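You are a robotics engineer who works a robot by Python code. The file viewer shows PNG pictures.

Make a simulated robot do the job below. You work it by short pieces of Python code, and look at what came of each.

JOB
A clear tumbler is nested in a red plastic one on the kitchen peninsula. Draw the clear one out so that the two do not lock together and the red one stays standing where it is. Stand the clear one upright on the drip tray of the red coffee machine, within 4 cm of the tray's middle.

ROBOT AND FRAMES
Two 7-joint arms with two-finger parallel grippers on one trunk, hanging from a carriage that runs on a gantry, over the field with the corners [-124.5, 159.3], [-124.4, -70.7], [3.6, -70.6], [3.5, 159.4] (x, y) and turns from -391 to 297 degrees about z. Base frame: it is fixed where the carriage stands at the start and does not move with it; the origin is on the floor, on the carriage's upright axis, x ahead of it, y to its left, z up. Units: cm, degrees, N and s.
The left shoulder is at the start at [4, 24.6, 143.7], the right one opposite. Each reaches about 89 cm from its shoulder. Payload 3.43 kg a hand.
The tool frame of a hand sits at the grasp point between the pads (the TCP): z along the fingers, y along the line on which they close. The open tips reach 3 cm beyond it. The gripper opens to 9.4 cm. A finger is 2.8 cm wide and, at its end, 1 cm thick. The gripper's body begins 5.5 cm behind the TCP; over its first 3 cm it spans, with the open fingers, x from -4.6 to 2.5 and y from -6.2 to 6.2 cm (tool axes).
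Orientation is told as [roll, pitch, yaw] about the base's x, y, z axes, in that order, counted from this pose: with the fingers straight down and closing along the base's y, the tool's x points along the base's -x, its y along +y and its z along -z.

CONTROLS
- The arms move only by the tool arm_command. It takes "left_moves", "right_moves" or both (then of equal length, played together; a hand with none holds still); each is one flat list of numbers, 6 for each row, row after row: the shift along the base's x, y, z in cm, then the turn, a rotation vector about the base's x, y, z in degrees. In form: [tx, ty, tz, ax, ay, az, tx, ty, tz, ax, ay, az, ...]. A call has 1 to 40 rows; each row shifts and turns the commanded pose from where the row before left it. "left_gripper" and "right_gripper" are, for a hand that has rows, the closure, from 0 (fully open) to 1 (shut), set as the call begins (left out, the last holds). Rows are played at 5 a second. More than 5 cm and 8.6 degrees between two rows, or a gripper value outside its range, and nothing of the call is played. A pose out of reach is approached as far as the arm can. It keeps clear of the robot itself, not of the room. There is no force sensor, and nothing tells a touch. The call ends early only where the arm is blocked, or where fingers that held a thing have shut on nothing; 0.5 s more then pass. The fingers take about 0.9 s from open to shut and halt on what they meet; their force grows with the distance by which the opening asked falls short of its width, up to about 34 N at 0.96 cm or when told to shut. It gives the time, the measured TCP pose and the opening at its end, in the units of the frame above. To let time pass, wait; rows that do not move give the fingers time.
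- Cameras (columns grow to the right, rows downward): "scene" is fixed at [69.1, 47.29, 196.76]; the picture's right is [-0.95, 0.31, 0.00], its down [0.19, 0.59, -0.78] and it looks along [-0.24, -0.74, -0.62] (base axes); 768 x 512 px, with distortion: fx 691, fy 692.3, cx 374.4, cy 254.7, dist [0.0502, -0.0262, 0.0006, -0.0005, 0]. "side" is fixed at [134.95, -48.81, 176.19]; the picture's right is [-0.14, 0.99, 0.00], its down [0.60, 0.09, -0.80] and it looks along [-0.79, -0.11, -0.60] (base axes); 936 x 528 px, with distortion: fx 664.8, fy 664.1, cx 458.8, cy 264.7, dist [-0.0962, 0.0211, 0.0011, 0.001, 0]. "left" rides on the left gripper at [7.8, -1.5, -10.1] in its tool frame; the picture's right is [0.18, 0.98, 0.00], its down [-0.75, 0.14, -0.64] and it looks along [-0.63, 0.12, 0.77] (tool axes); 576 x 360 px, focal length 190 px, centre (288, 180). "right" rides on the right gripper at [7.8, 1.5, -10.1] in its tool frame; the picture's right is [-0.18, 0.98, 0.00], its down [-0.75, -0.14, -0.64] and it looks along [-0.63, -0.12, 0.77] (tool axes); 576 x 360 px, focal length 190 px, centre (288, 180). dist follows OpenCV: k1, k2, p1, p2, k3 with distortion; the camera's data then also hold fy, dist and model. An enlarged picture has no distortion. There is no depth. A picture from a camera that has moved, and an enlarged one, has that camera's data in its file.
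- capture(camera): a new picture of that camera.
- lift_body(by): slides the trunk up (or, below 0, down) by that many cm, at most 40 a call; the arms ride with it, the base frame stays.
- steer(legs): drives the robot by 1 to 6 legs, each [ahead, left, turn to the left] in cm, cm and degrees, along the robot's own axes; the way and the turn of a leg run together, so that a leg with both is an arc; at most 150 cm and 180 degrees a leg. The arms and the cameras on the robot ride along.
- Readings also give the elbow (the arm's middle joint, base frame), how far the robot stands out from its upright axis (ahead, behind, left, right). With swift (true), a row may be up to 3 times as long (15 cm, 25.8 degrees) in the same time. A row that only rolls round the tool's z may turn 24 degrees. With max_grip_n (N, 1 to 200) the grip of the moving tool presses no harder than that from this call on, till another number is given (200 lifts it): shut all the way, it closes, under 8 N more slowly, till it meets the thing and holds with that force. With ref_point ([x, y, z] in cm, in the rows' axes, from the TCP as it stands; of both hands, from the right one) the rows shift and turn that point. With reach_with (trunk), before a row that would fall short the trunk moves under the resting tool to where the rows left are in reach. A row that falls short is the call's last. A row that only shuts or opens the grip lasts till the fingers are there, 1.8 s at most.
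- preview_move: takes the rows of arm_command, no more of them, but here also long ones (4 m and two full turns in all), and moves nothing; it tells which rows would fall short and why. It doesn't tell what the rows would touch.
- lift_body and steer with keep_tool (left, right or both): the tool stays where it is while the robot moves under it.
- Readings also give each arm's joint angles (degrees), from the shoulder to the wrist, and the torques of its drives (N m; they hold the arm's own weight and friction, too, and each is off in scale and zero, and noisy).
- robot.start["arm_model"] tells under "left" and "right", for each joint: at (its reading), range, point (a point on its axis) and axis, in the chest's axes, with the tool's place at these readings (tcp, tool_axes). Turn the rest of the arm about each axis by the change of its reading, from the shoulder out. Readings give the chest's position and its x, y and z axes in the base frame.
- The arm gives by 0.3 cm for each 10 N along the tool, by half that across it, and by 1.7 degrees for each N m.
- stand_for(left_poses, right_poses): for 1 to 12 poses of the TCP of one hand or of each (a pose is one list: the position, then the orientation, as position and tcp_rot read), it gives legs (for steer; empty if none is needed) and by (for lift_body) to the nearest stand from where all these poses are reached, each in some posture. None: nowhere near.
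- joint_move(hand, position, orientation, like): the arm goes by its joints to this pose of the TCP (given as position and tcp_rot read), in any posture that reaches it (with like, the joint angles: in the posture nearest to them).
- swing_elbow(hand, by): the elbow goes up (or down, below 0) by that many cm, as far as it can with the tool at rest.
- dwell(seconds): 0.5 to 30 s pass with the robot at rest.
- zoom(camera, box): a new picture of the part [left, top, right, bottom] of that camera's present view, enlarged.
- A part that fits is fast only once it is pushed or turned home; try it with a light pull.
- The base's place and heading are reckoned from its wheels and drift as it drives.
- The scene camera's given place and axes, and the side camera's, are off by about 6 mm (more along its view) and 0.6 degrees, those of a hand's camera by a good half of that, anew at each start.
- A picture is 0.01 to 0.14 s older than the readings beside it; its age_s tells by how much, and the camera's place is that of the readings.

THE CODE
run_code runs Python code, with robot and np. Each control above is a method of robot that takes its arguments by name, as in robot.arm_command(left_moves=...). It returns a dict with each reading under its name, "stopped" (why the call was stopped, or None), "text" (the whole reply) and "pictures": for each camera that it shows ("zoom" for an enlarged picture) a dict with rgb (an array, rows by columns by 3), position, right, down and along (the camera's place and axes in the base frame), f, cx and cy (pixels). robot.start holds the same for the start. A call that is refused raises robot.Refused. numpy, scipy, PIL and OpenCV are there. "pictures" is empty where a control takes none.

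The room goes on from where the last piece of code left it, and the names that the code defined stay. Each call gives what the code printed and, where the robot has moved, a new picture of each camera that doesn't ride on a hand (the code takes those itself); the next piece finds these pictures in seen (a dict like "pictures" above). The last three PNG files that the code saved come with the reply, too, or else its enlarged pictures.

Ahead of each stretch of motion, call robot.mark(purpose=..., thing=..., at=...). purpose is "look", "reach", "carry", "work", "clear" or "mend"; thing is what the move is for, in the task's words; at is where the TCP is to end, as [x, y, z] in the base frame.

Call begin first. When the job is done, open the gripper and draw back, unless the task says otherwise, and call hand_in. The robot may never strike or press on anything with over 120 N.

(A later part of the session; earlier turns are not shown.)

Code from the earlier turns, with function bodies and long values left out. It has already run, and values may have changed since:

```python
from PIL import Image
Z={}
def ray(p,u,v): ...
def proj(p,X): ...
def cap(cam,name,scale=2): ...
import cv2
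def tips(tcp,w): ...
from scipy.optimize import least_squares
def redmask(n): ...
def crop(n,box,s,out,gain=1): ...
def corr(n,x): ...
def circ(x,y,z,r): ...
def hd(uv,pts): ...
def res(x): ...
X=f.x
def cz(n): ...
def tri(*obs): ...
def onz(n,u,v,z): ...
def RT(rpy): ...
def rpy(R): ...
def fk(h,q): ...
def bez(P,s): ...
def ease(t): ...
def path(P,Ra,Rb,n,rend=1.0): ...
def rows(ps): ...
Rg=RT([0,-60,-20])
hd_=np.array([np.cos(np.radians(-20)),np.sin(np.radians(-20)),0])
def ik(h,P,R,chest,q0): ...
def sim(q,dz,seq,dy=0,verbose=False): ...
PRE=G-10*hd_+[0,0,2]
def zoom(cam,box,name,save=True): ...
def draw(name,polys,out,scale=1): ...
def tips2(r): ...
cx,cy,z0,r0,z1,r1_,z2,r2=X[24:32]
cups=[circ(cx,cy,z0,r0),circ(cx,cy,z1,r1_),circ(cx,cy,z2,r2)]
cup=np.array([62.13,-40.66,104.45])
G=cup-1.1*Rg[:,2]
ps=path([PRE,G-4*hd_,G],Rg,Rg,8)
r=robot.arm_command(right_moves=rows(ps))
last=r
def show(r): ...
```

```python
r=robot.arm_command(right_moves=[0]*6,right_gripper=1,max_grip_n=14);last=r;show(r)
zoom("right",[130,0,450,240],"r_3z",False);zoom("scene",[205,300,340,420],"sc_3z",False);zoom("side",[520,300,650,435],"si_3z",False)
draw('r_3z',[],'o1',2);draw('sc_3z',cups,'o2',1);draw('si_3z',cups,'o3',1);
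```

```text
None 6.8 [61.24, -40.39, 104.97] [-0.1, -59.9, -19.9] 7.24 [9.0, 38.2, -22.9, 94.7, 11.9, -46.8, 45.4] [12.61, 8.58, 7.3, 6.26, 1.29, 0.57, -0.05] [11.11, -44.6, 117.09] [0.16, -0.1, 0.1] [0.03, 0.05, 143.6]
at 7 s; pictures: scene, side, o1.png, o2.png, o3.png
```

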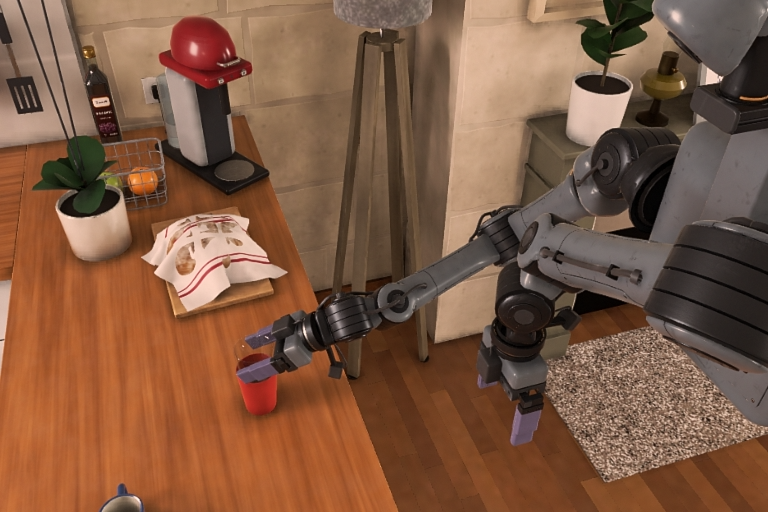

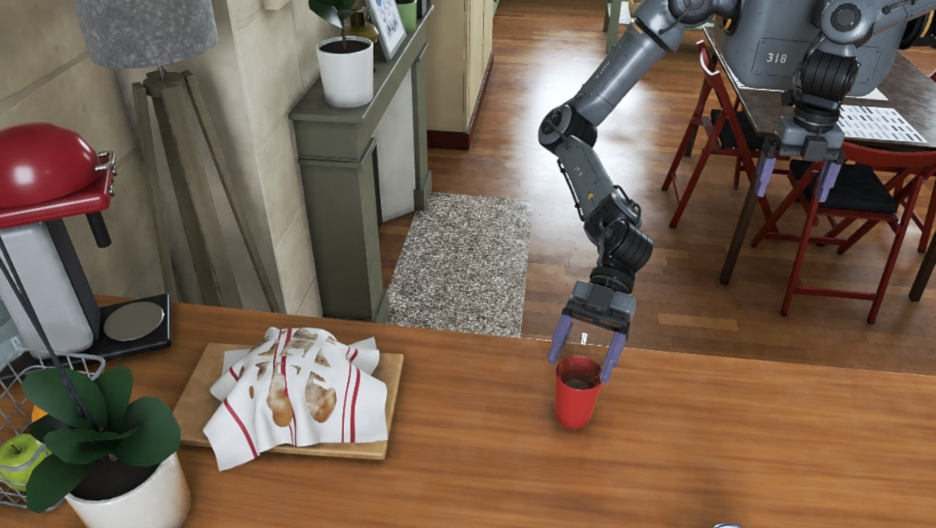

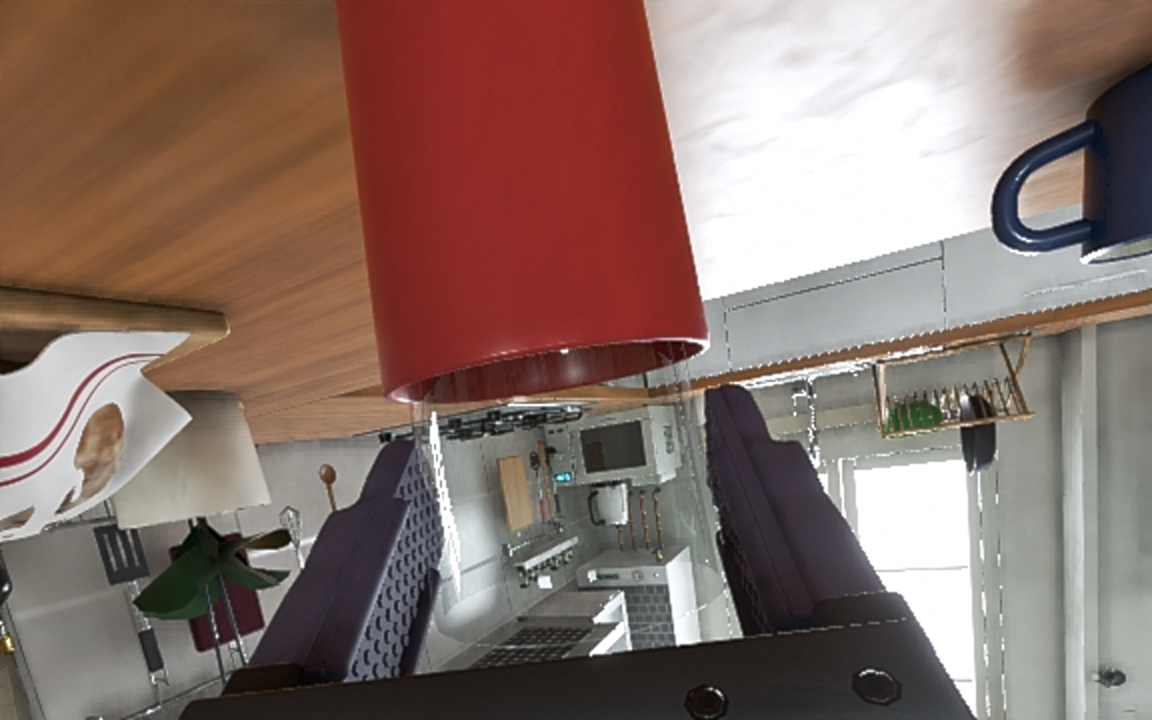

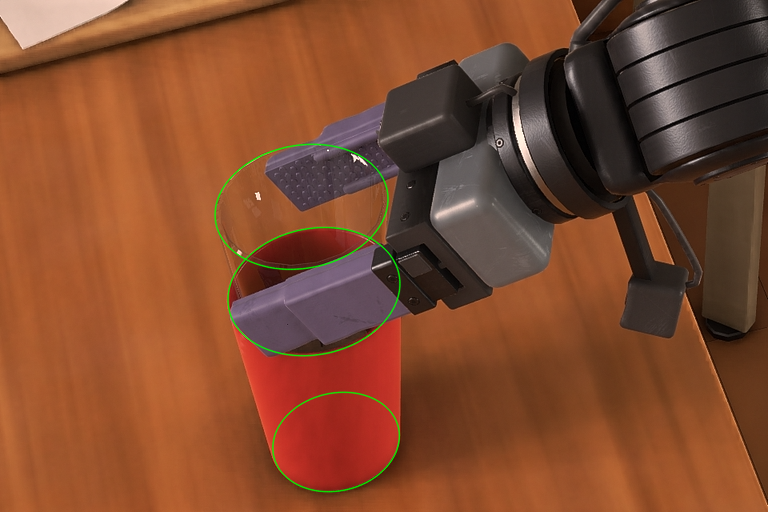

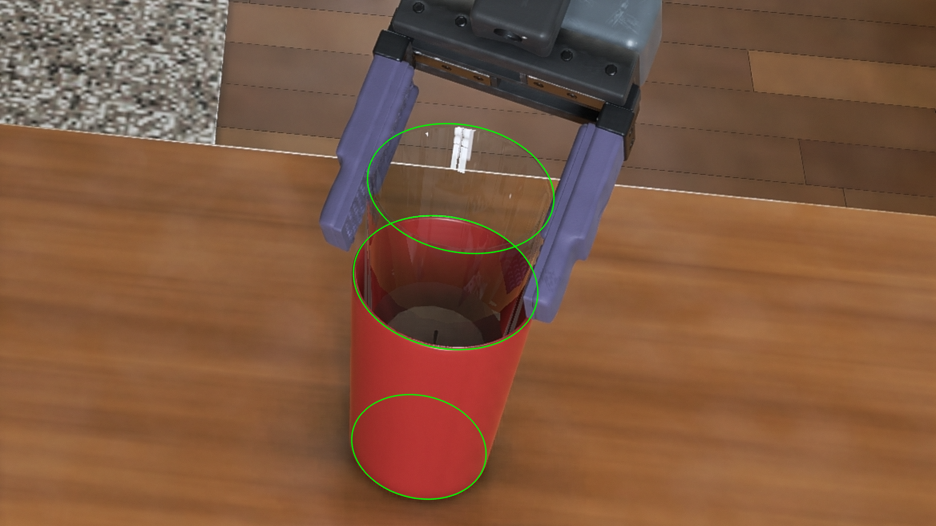

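```python
robot.mark(purpose="work",thing="clear tumbler, drawn out of the red one",at=[round(float(v),1) for v in G+[0,0,11]])
r=robot.arm_command(right_moves=sum([[0,0,d,0,0,0] for d in (0.1,0.2,0.3,0.4,0.4)],[]));last=r;show(r)
zoom("right",[130,0,450,240],"r_4z",False);zoom("scene",[205,300,340,420],"sc_4z",False);zoom("side",[520,300,650,435],"si_4z",False)
draw('r_4z',[],'o1',2);draw('sc_4z',cups[:2],'o2',1);draw('si_4z',cups[:2],'o3',1);
```

```text
None 8.1 [61.29, -40.4, 106.27] [-0.1, -59.8, -19.9] 7.23 [9.0, 38.5, -21.8, 96.6, 10.7, -48.6, 45.5] [13.46, 9.09, 8.17, 6.64, 1.4, 0.86, 0.01] [10.95, -44.66, 117.26] [0.16, -0.1, 0.1] [0.03, 0.06, 143.6]
at 8 s; pictures: scene, side, o1.png, o2.png, o3.png
```

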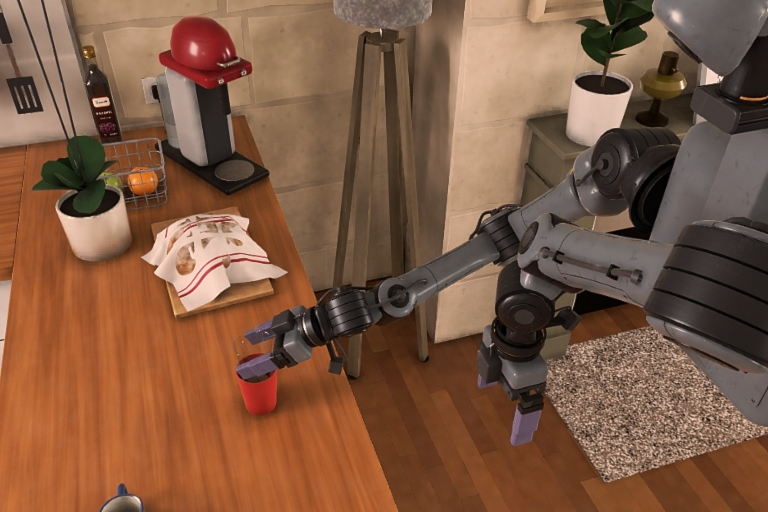

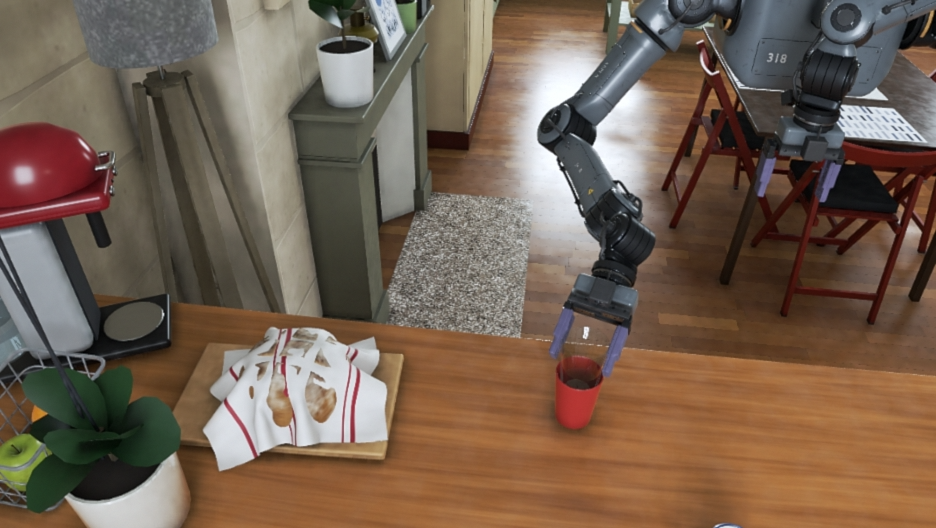

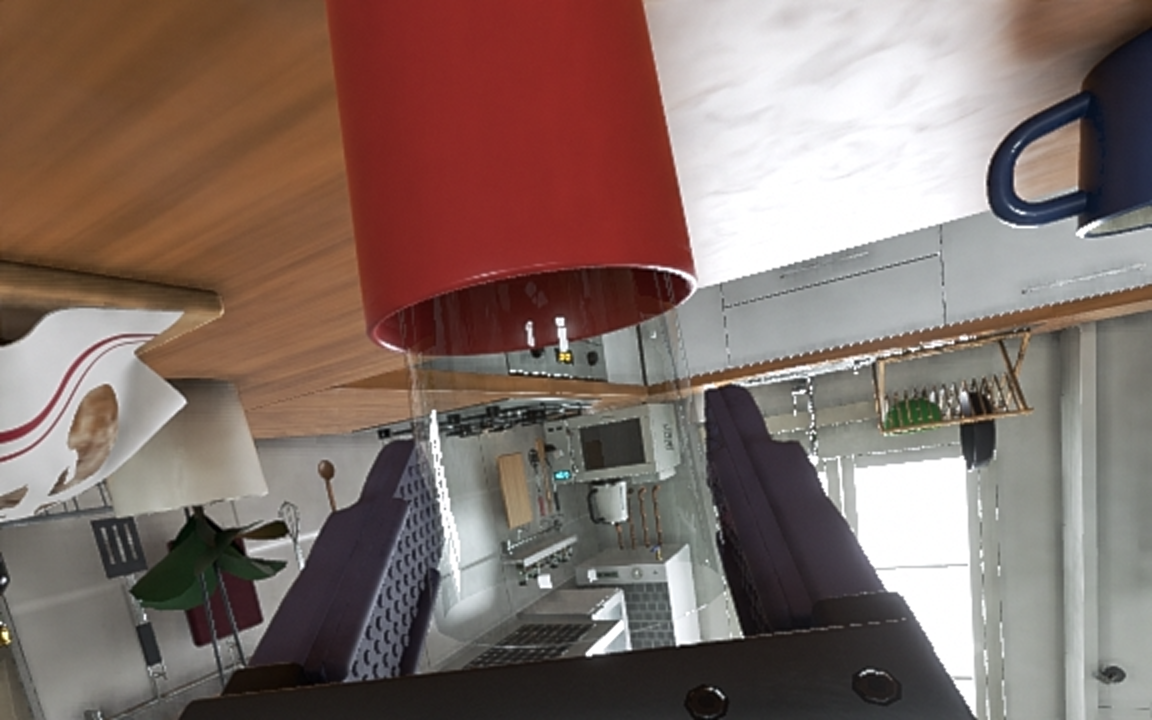

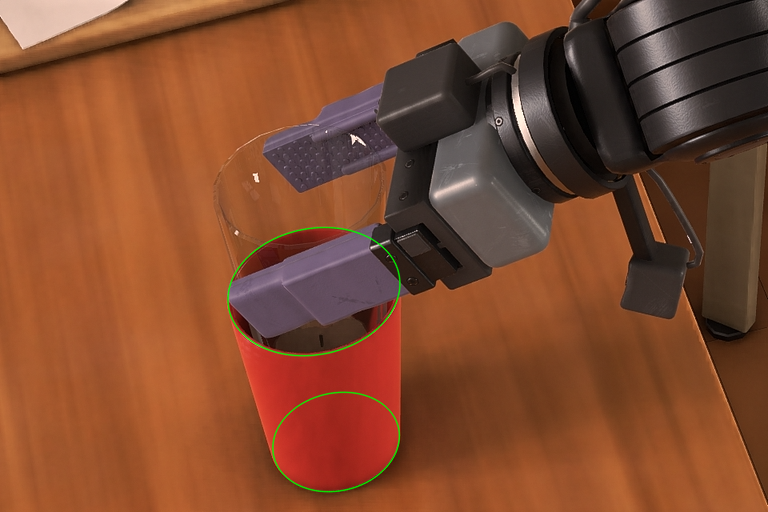

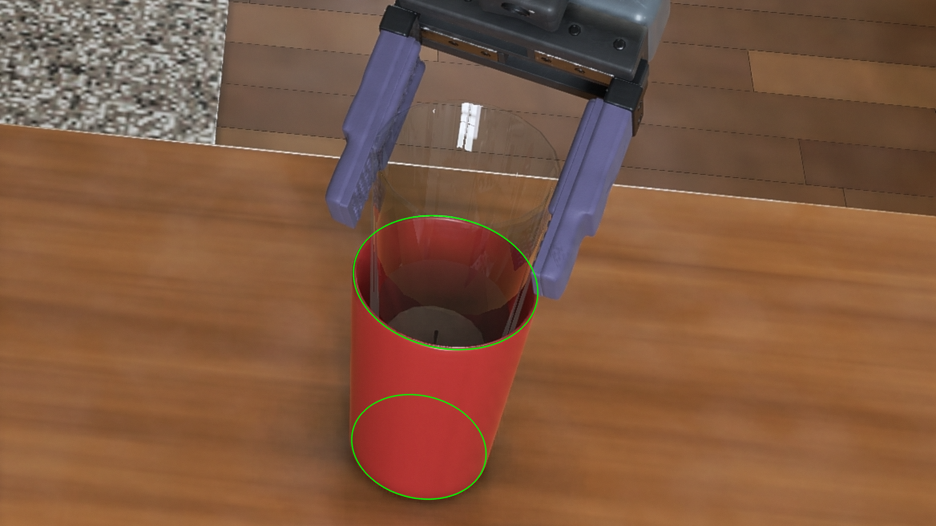

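```python
ds=(0.4,0.8,1.1,1.3,1.4,1.4,1.3,1.0,0.6,0.3)
r=robot.arm_command(right_moves=sum([[0,0,d,0,0,0] for d in ds],[]));last=r;show(r)
zoom("right",[130,0,450,240],"r_5z",False);zoom("scene",[185,275,340,420],"sc_5z",False);zoom("side",[520,270,650,435],"si_5z",False)
draw('r_5z',[],'o1',2);draw('sc_5z',cups[:2],'o2',2);draw('si_5z',cups[:2],'o3',2);
```

```text
None 10.5 [61.23, -40.32, 116.02] [0.0, -59.9, -19.9] 7.23 [10.5, 38.5, -11.0, 107.3, -3.5, -60.5, 48.9] [12.81, 8.23, 8.25, 6.89, 1.32, 0.7, 0.01] [11.91, -44.99, 117.73] [0.16, -0.1, 0.1] [0.02, 0.05, 143.61]
at 11 s; pictures: scene, side, o1.png, o2.png, o3.png
```

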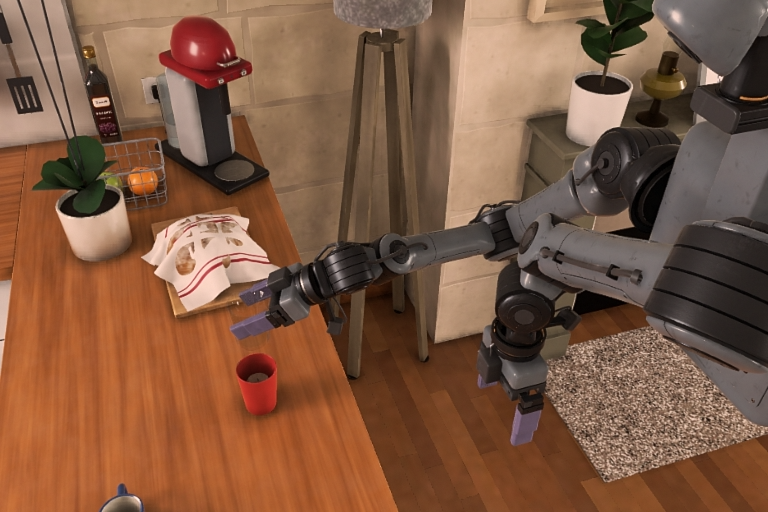

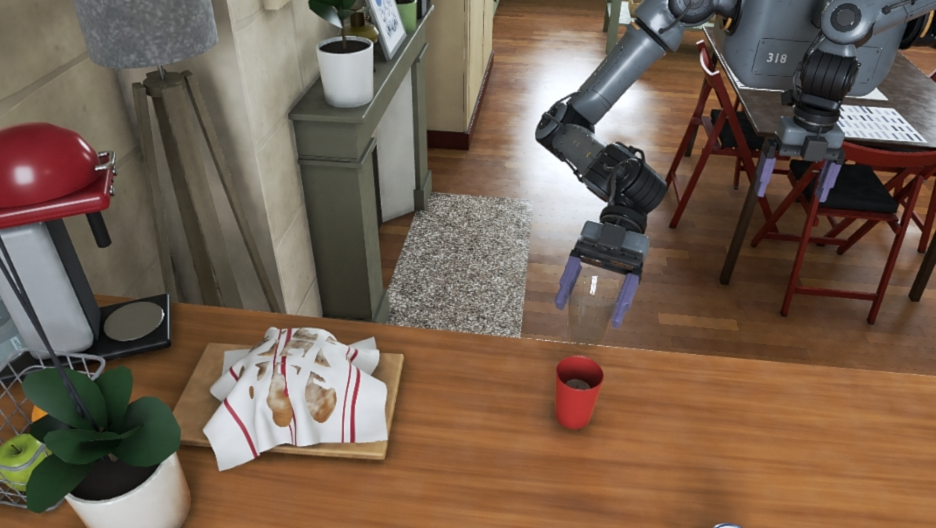

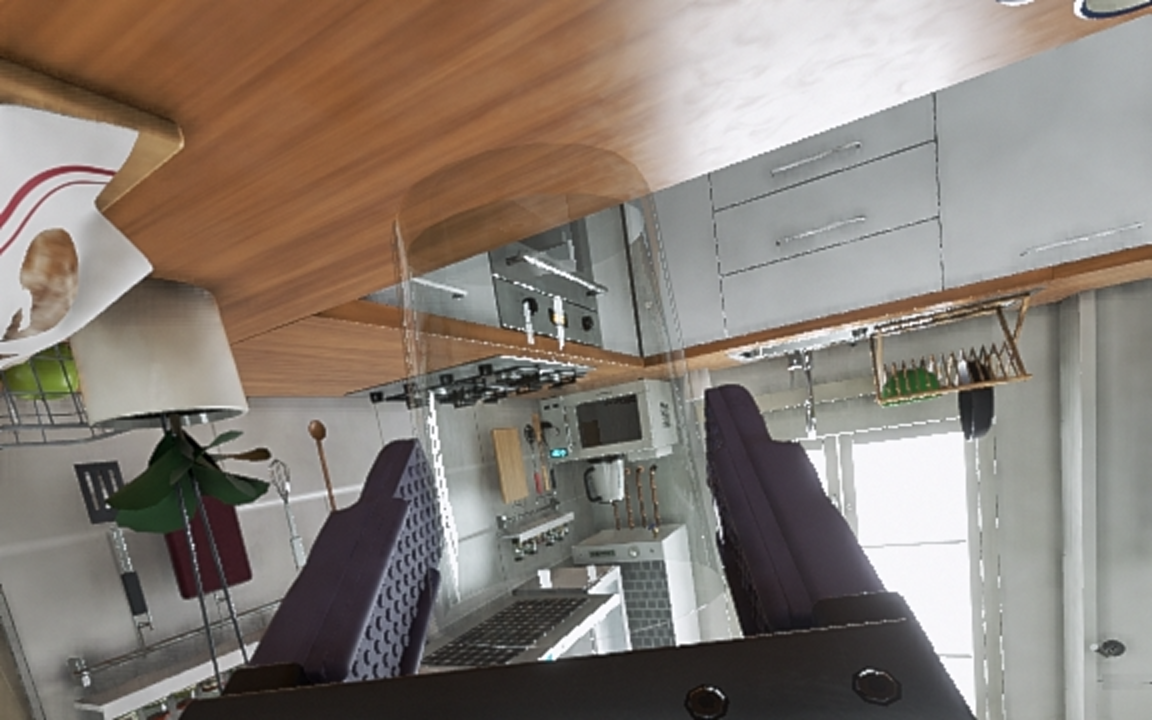

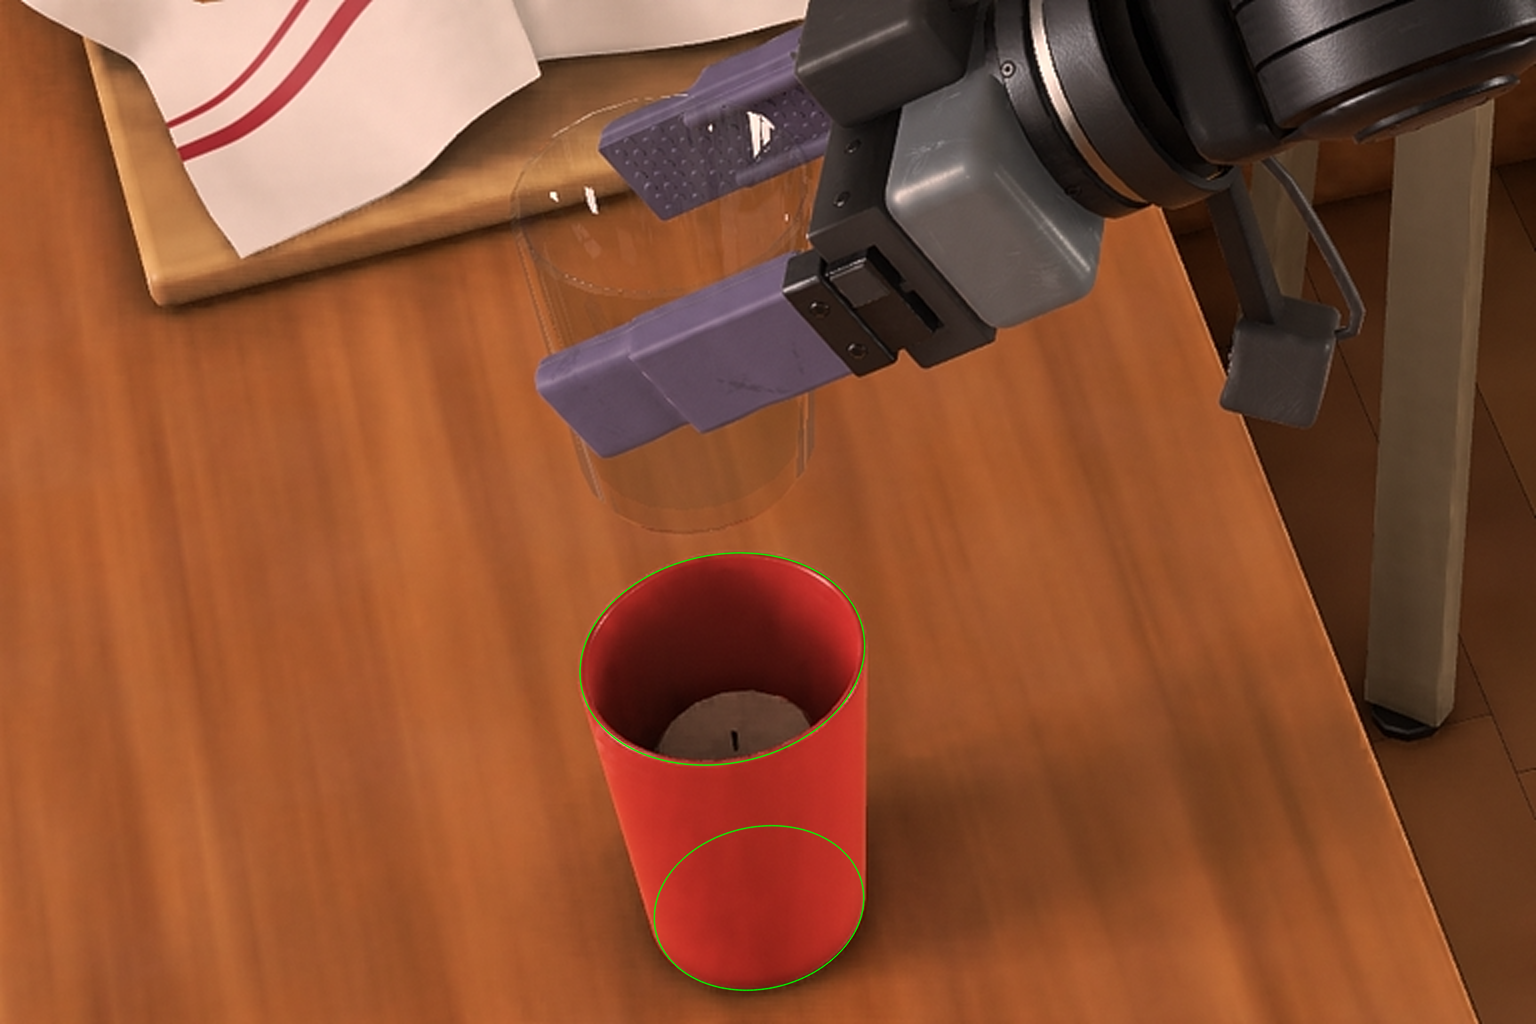

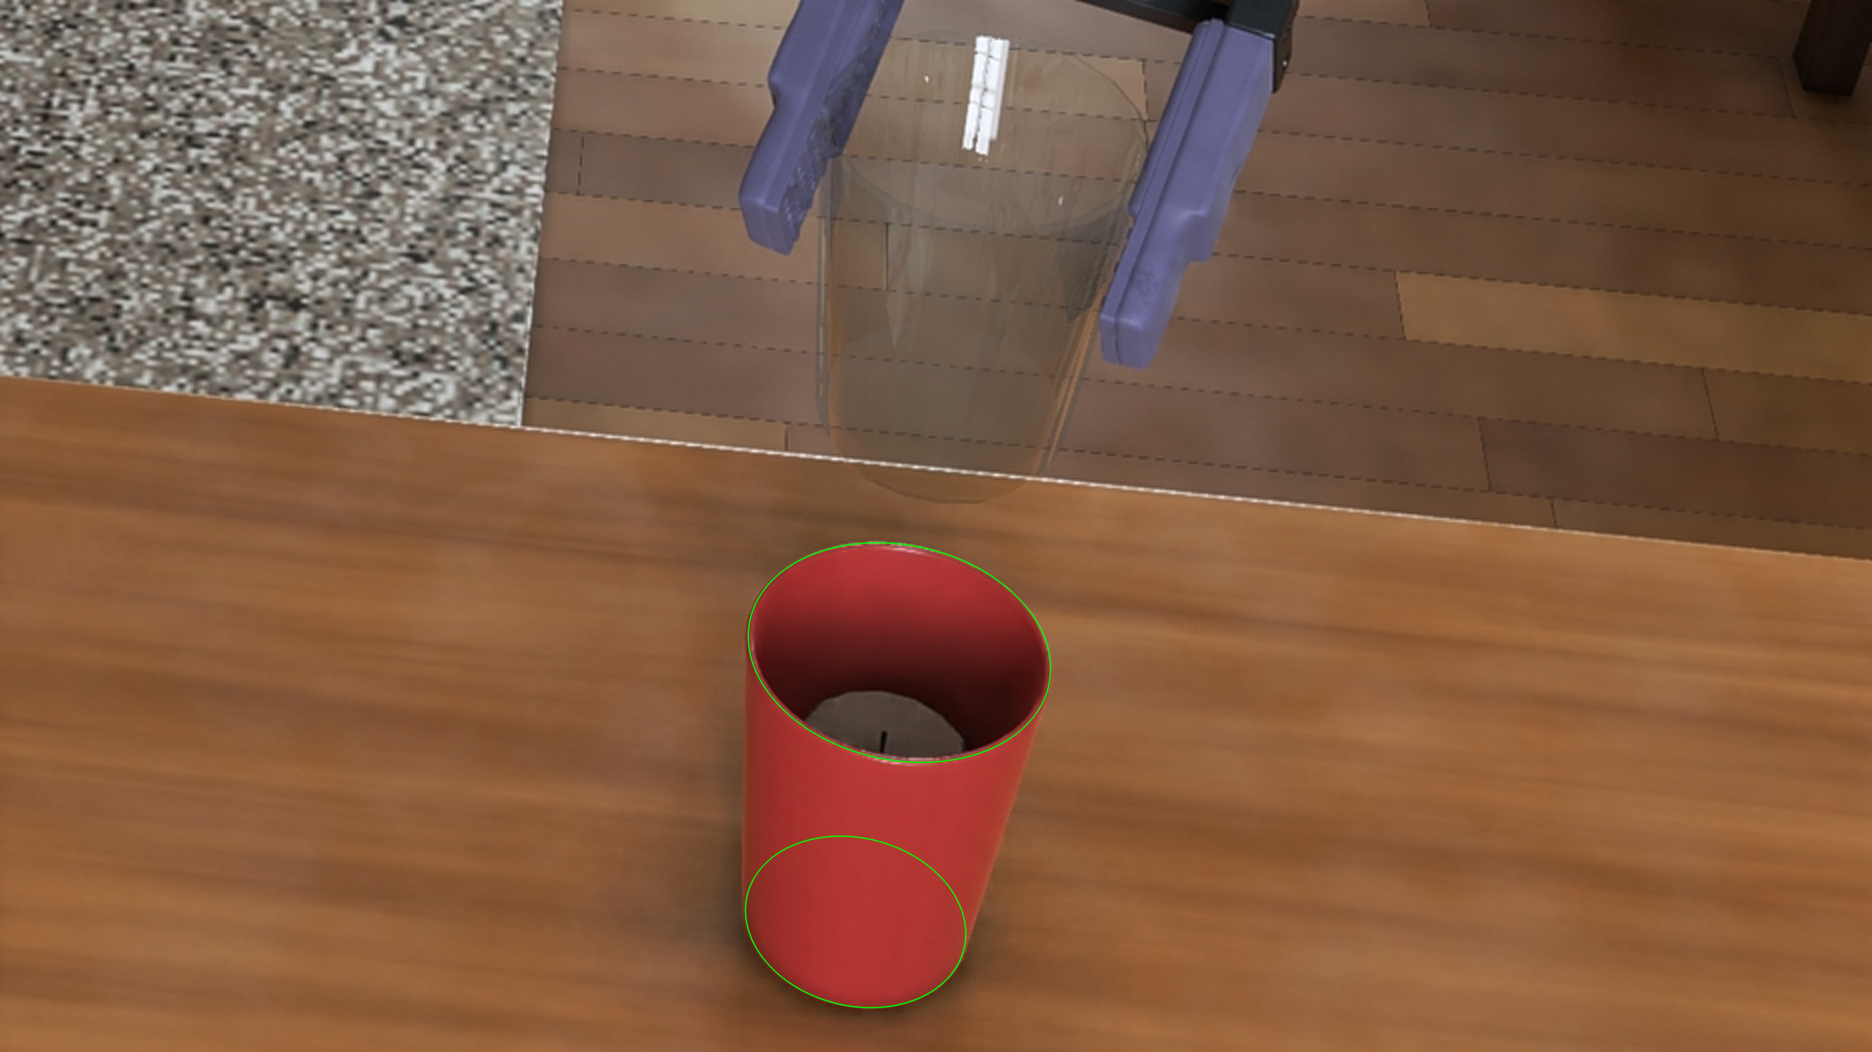

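```python
B={'sc_5z':np.array([(604,503),(640,527),(690,533),(745,524),(785,500)])/2,'si_5z':np.array([(870,480),(910,497),(960,503),(1010,496),(1040,478)])/2,'r_5z':np.array([(410,188),(450,163),(500,147),(550,143),(600,148),(630,163)])/2}
def rb(x,names):
    return np.concatenate([hd(proj(cz(n),circ(*x)),B[n]) for n in names])
for names in (['sc_5z','si_5z'],list(B)):
    f=least_squares(rb,[62.2,-40.5,108,2.8],args=(names,));print(f.x.round(2),f.fun.round(1))
bot=f.x
gl=[circ(*bot),circ(62.2,-40.45,106.79+11.05,3.56)]
draw('r_5z',gl,'o1',2)
zoom("scene",[0,110,170,270],"sc_pl",False);zoom("side",[0,330,230,528],"si_pl",False)
a=draw('sc_5z',gl,'o2',1);b=draw('si_5z',gl,'o2',1)
Image.fromarray(np.vstack([np.hstack([Z['sc_pl']['rgb'],Z['si_pl']['rgb'][:512]]),np.hstack([a,b[:512]])])).save('o2.png')
```

```text
[ 62.01 -40.39 109.1    2.79] [-0.6 -0.1 -0.9  0.1  0.1 -0.1  0.2 -0.1  0.8  0.5]
[ 61.79 -40.62 108.97   2.93] [ 1.3  1.2 -0.5 -0.9 -2.6 -3.2 -1.4 -0.2  2.1  2.8  0.9  1.6  1.8  0.6
 -0.6 -3.3]
at 11 s; pictures: o1.png, o2.png
```

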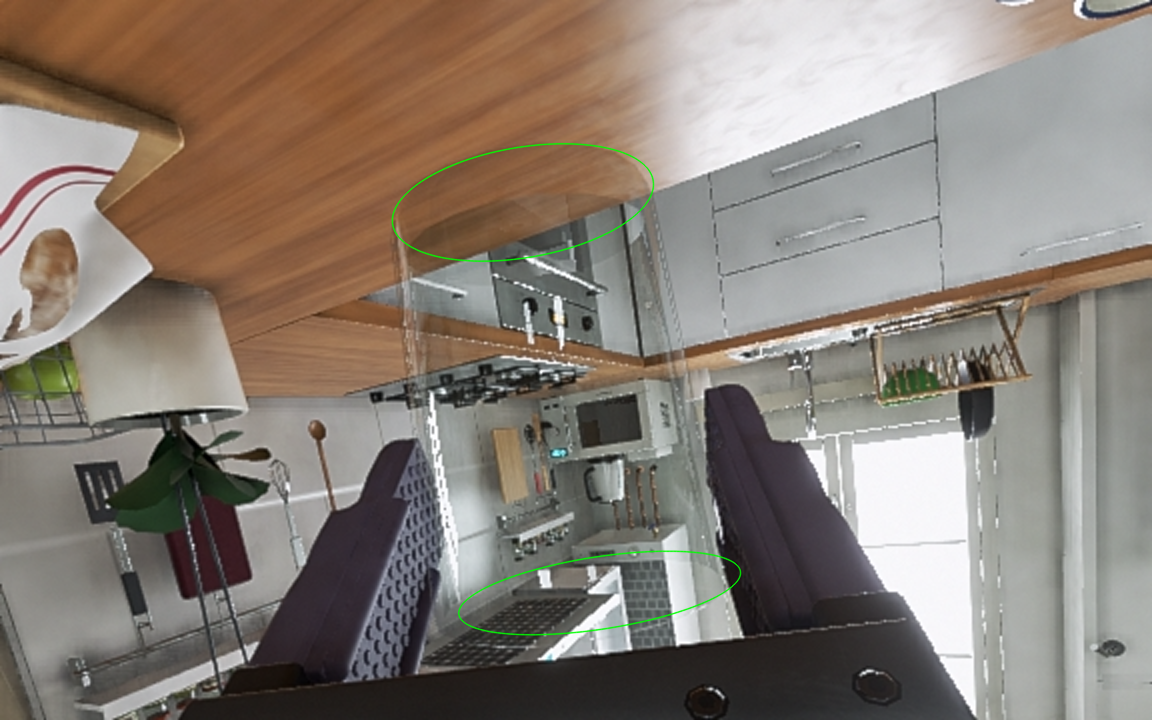

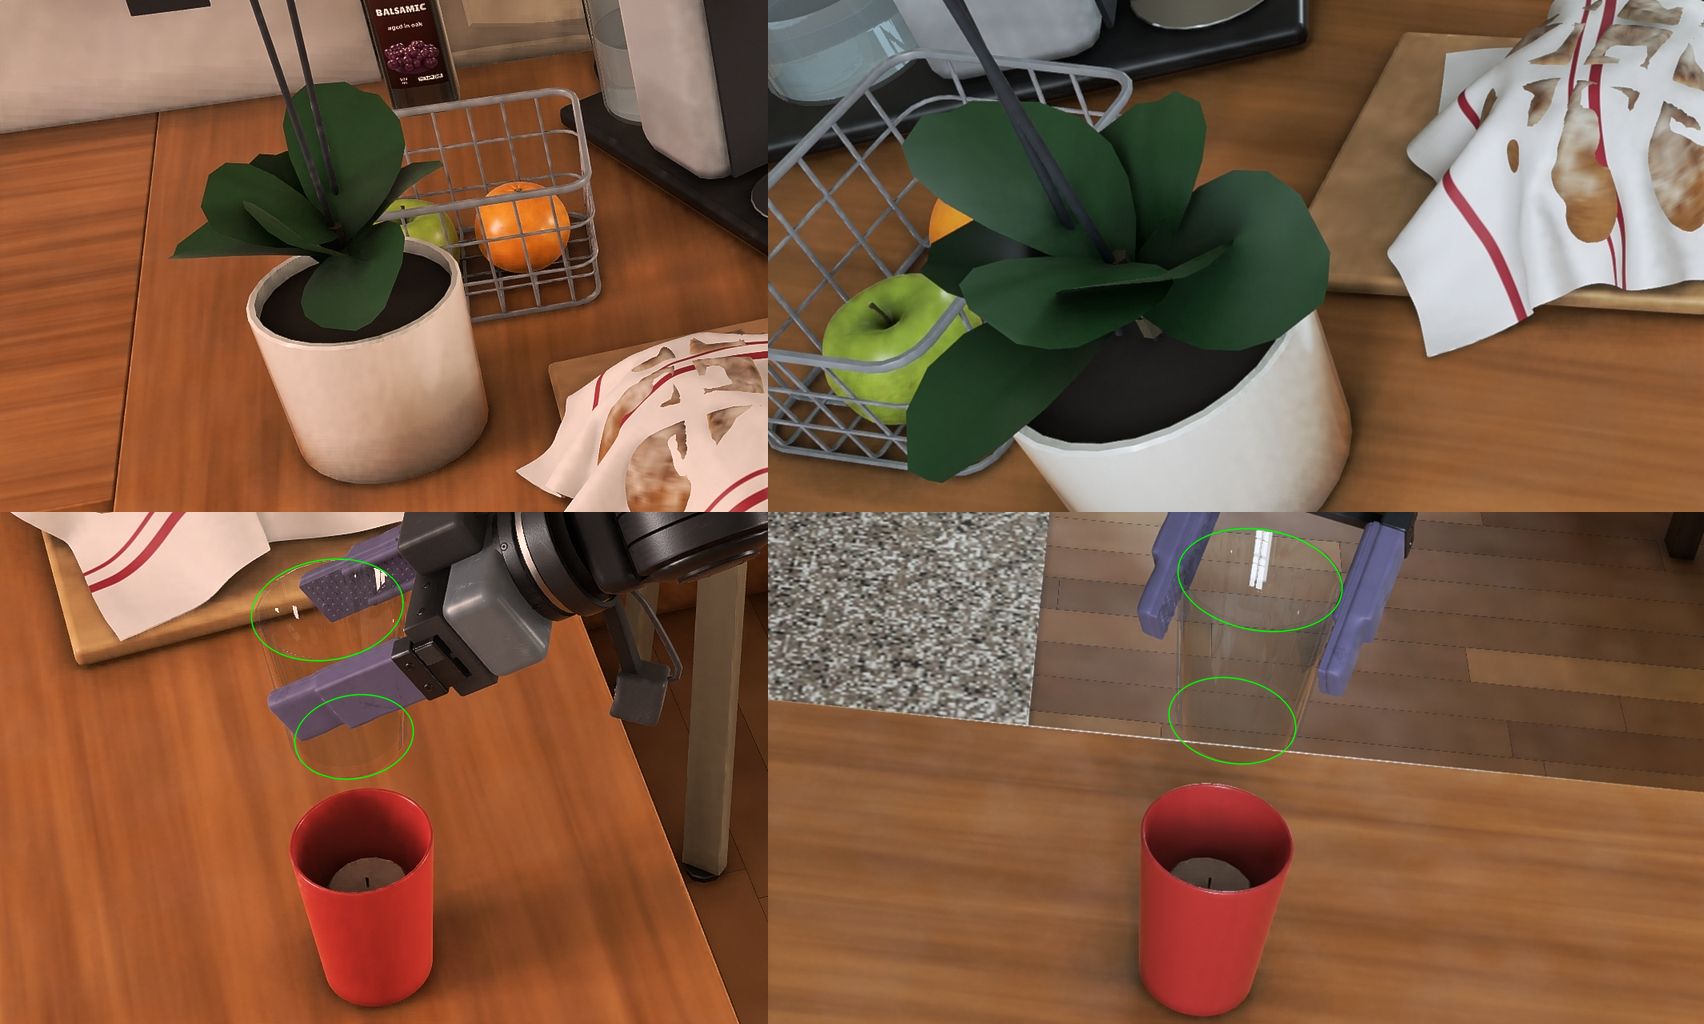

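```python
print('leaf',tri(('sc_pl',440,165),('si_pl',415,96)))
robot.mark(purpose="carry",thing="clear tumbler to the drip tray",at=[53.1,-121.8,100.8])
r=robot.steer(legs=[[0,-54,0]]);last=r;show(r)
cap("right","r_6")
zoom("scene",[150,110,330,250],"sc_6z",False);zoom("side",[60,200,340,380],"si_6z",False)
tray=[circ(*X[32:36])]
draw('r_6',tray,'r_6',2);draw('sc_6z',tray+tips2(r),'o2',2);draw('si_6z',tray+tips2(r),'o3',2);
```

```text
leaf (array([  81.74, -101.57,  113.35]), [0.17, 0.17])
None 13.5 [61.19, -94.77, 115.99] [-0.1, -59.9, -19.9] 7.23 [10.5, 38.4, -11.1, 107.1, -3.5, -60.4, 48.8] [12.95, 7.38, 8.09, 6.86, 1.17, 0.83, 0.03] [11.89, -99.5, 117.55] [-0.03, -54.26, -0.3] [-0.22, -54.36, 143.52]
r_6 (360, 576, 3) {'position': array([ 49.61, -89.07, 114.26]), 'right': array([0.4236, 0.8923, 0.1557]), 'down': array([-0.2125, -0.0692,  0.9747]), 'along': array([ 0.8806, -0.4459,  0.1603]), 'f': 189.5, 'cx': 288.0, 'cy': 180.0, 'age_s': 0.043}
at 13 s; pictures: scene, side, r_6.png, o2.png, o3.png
```

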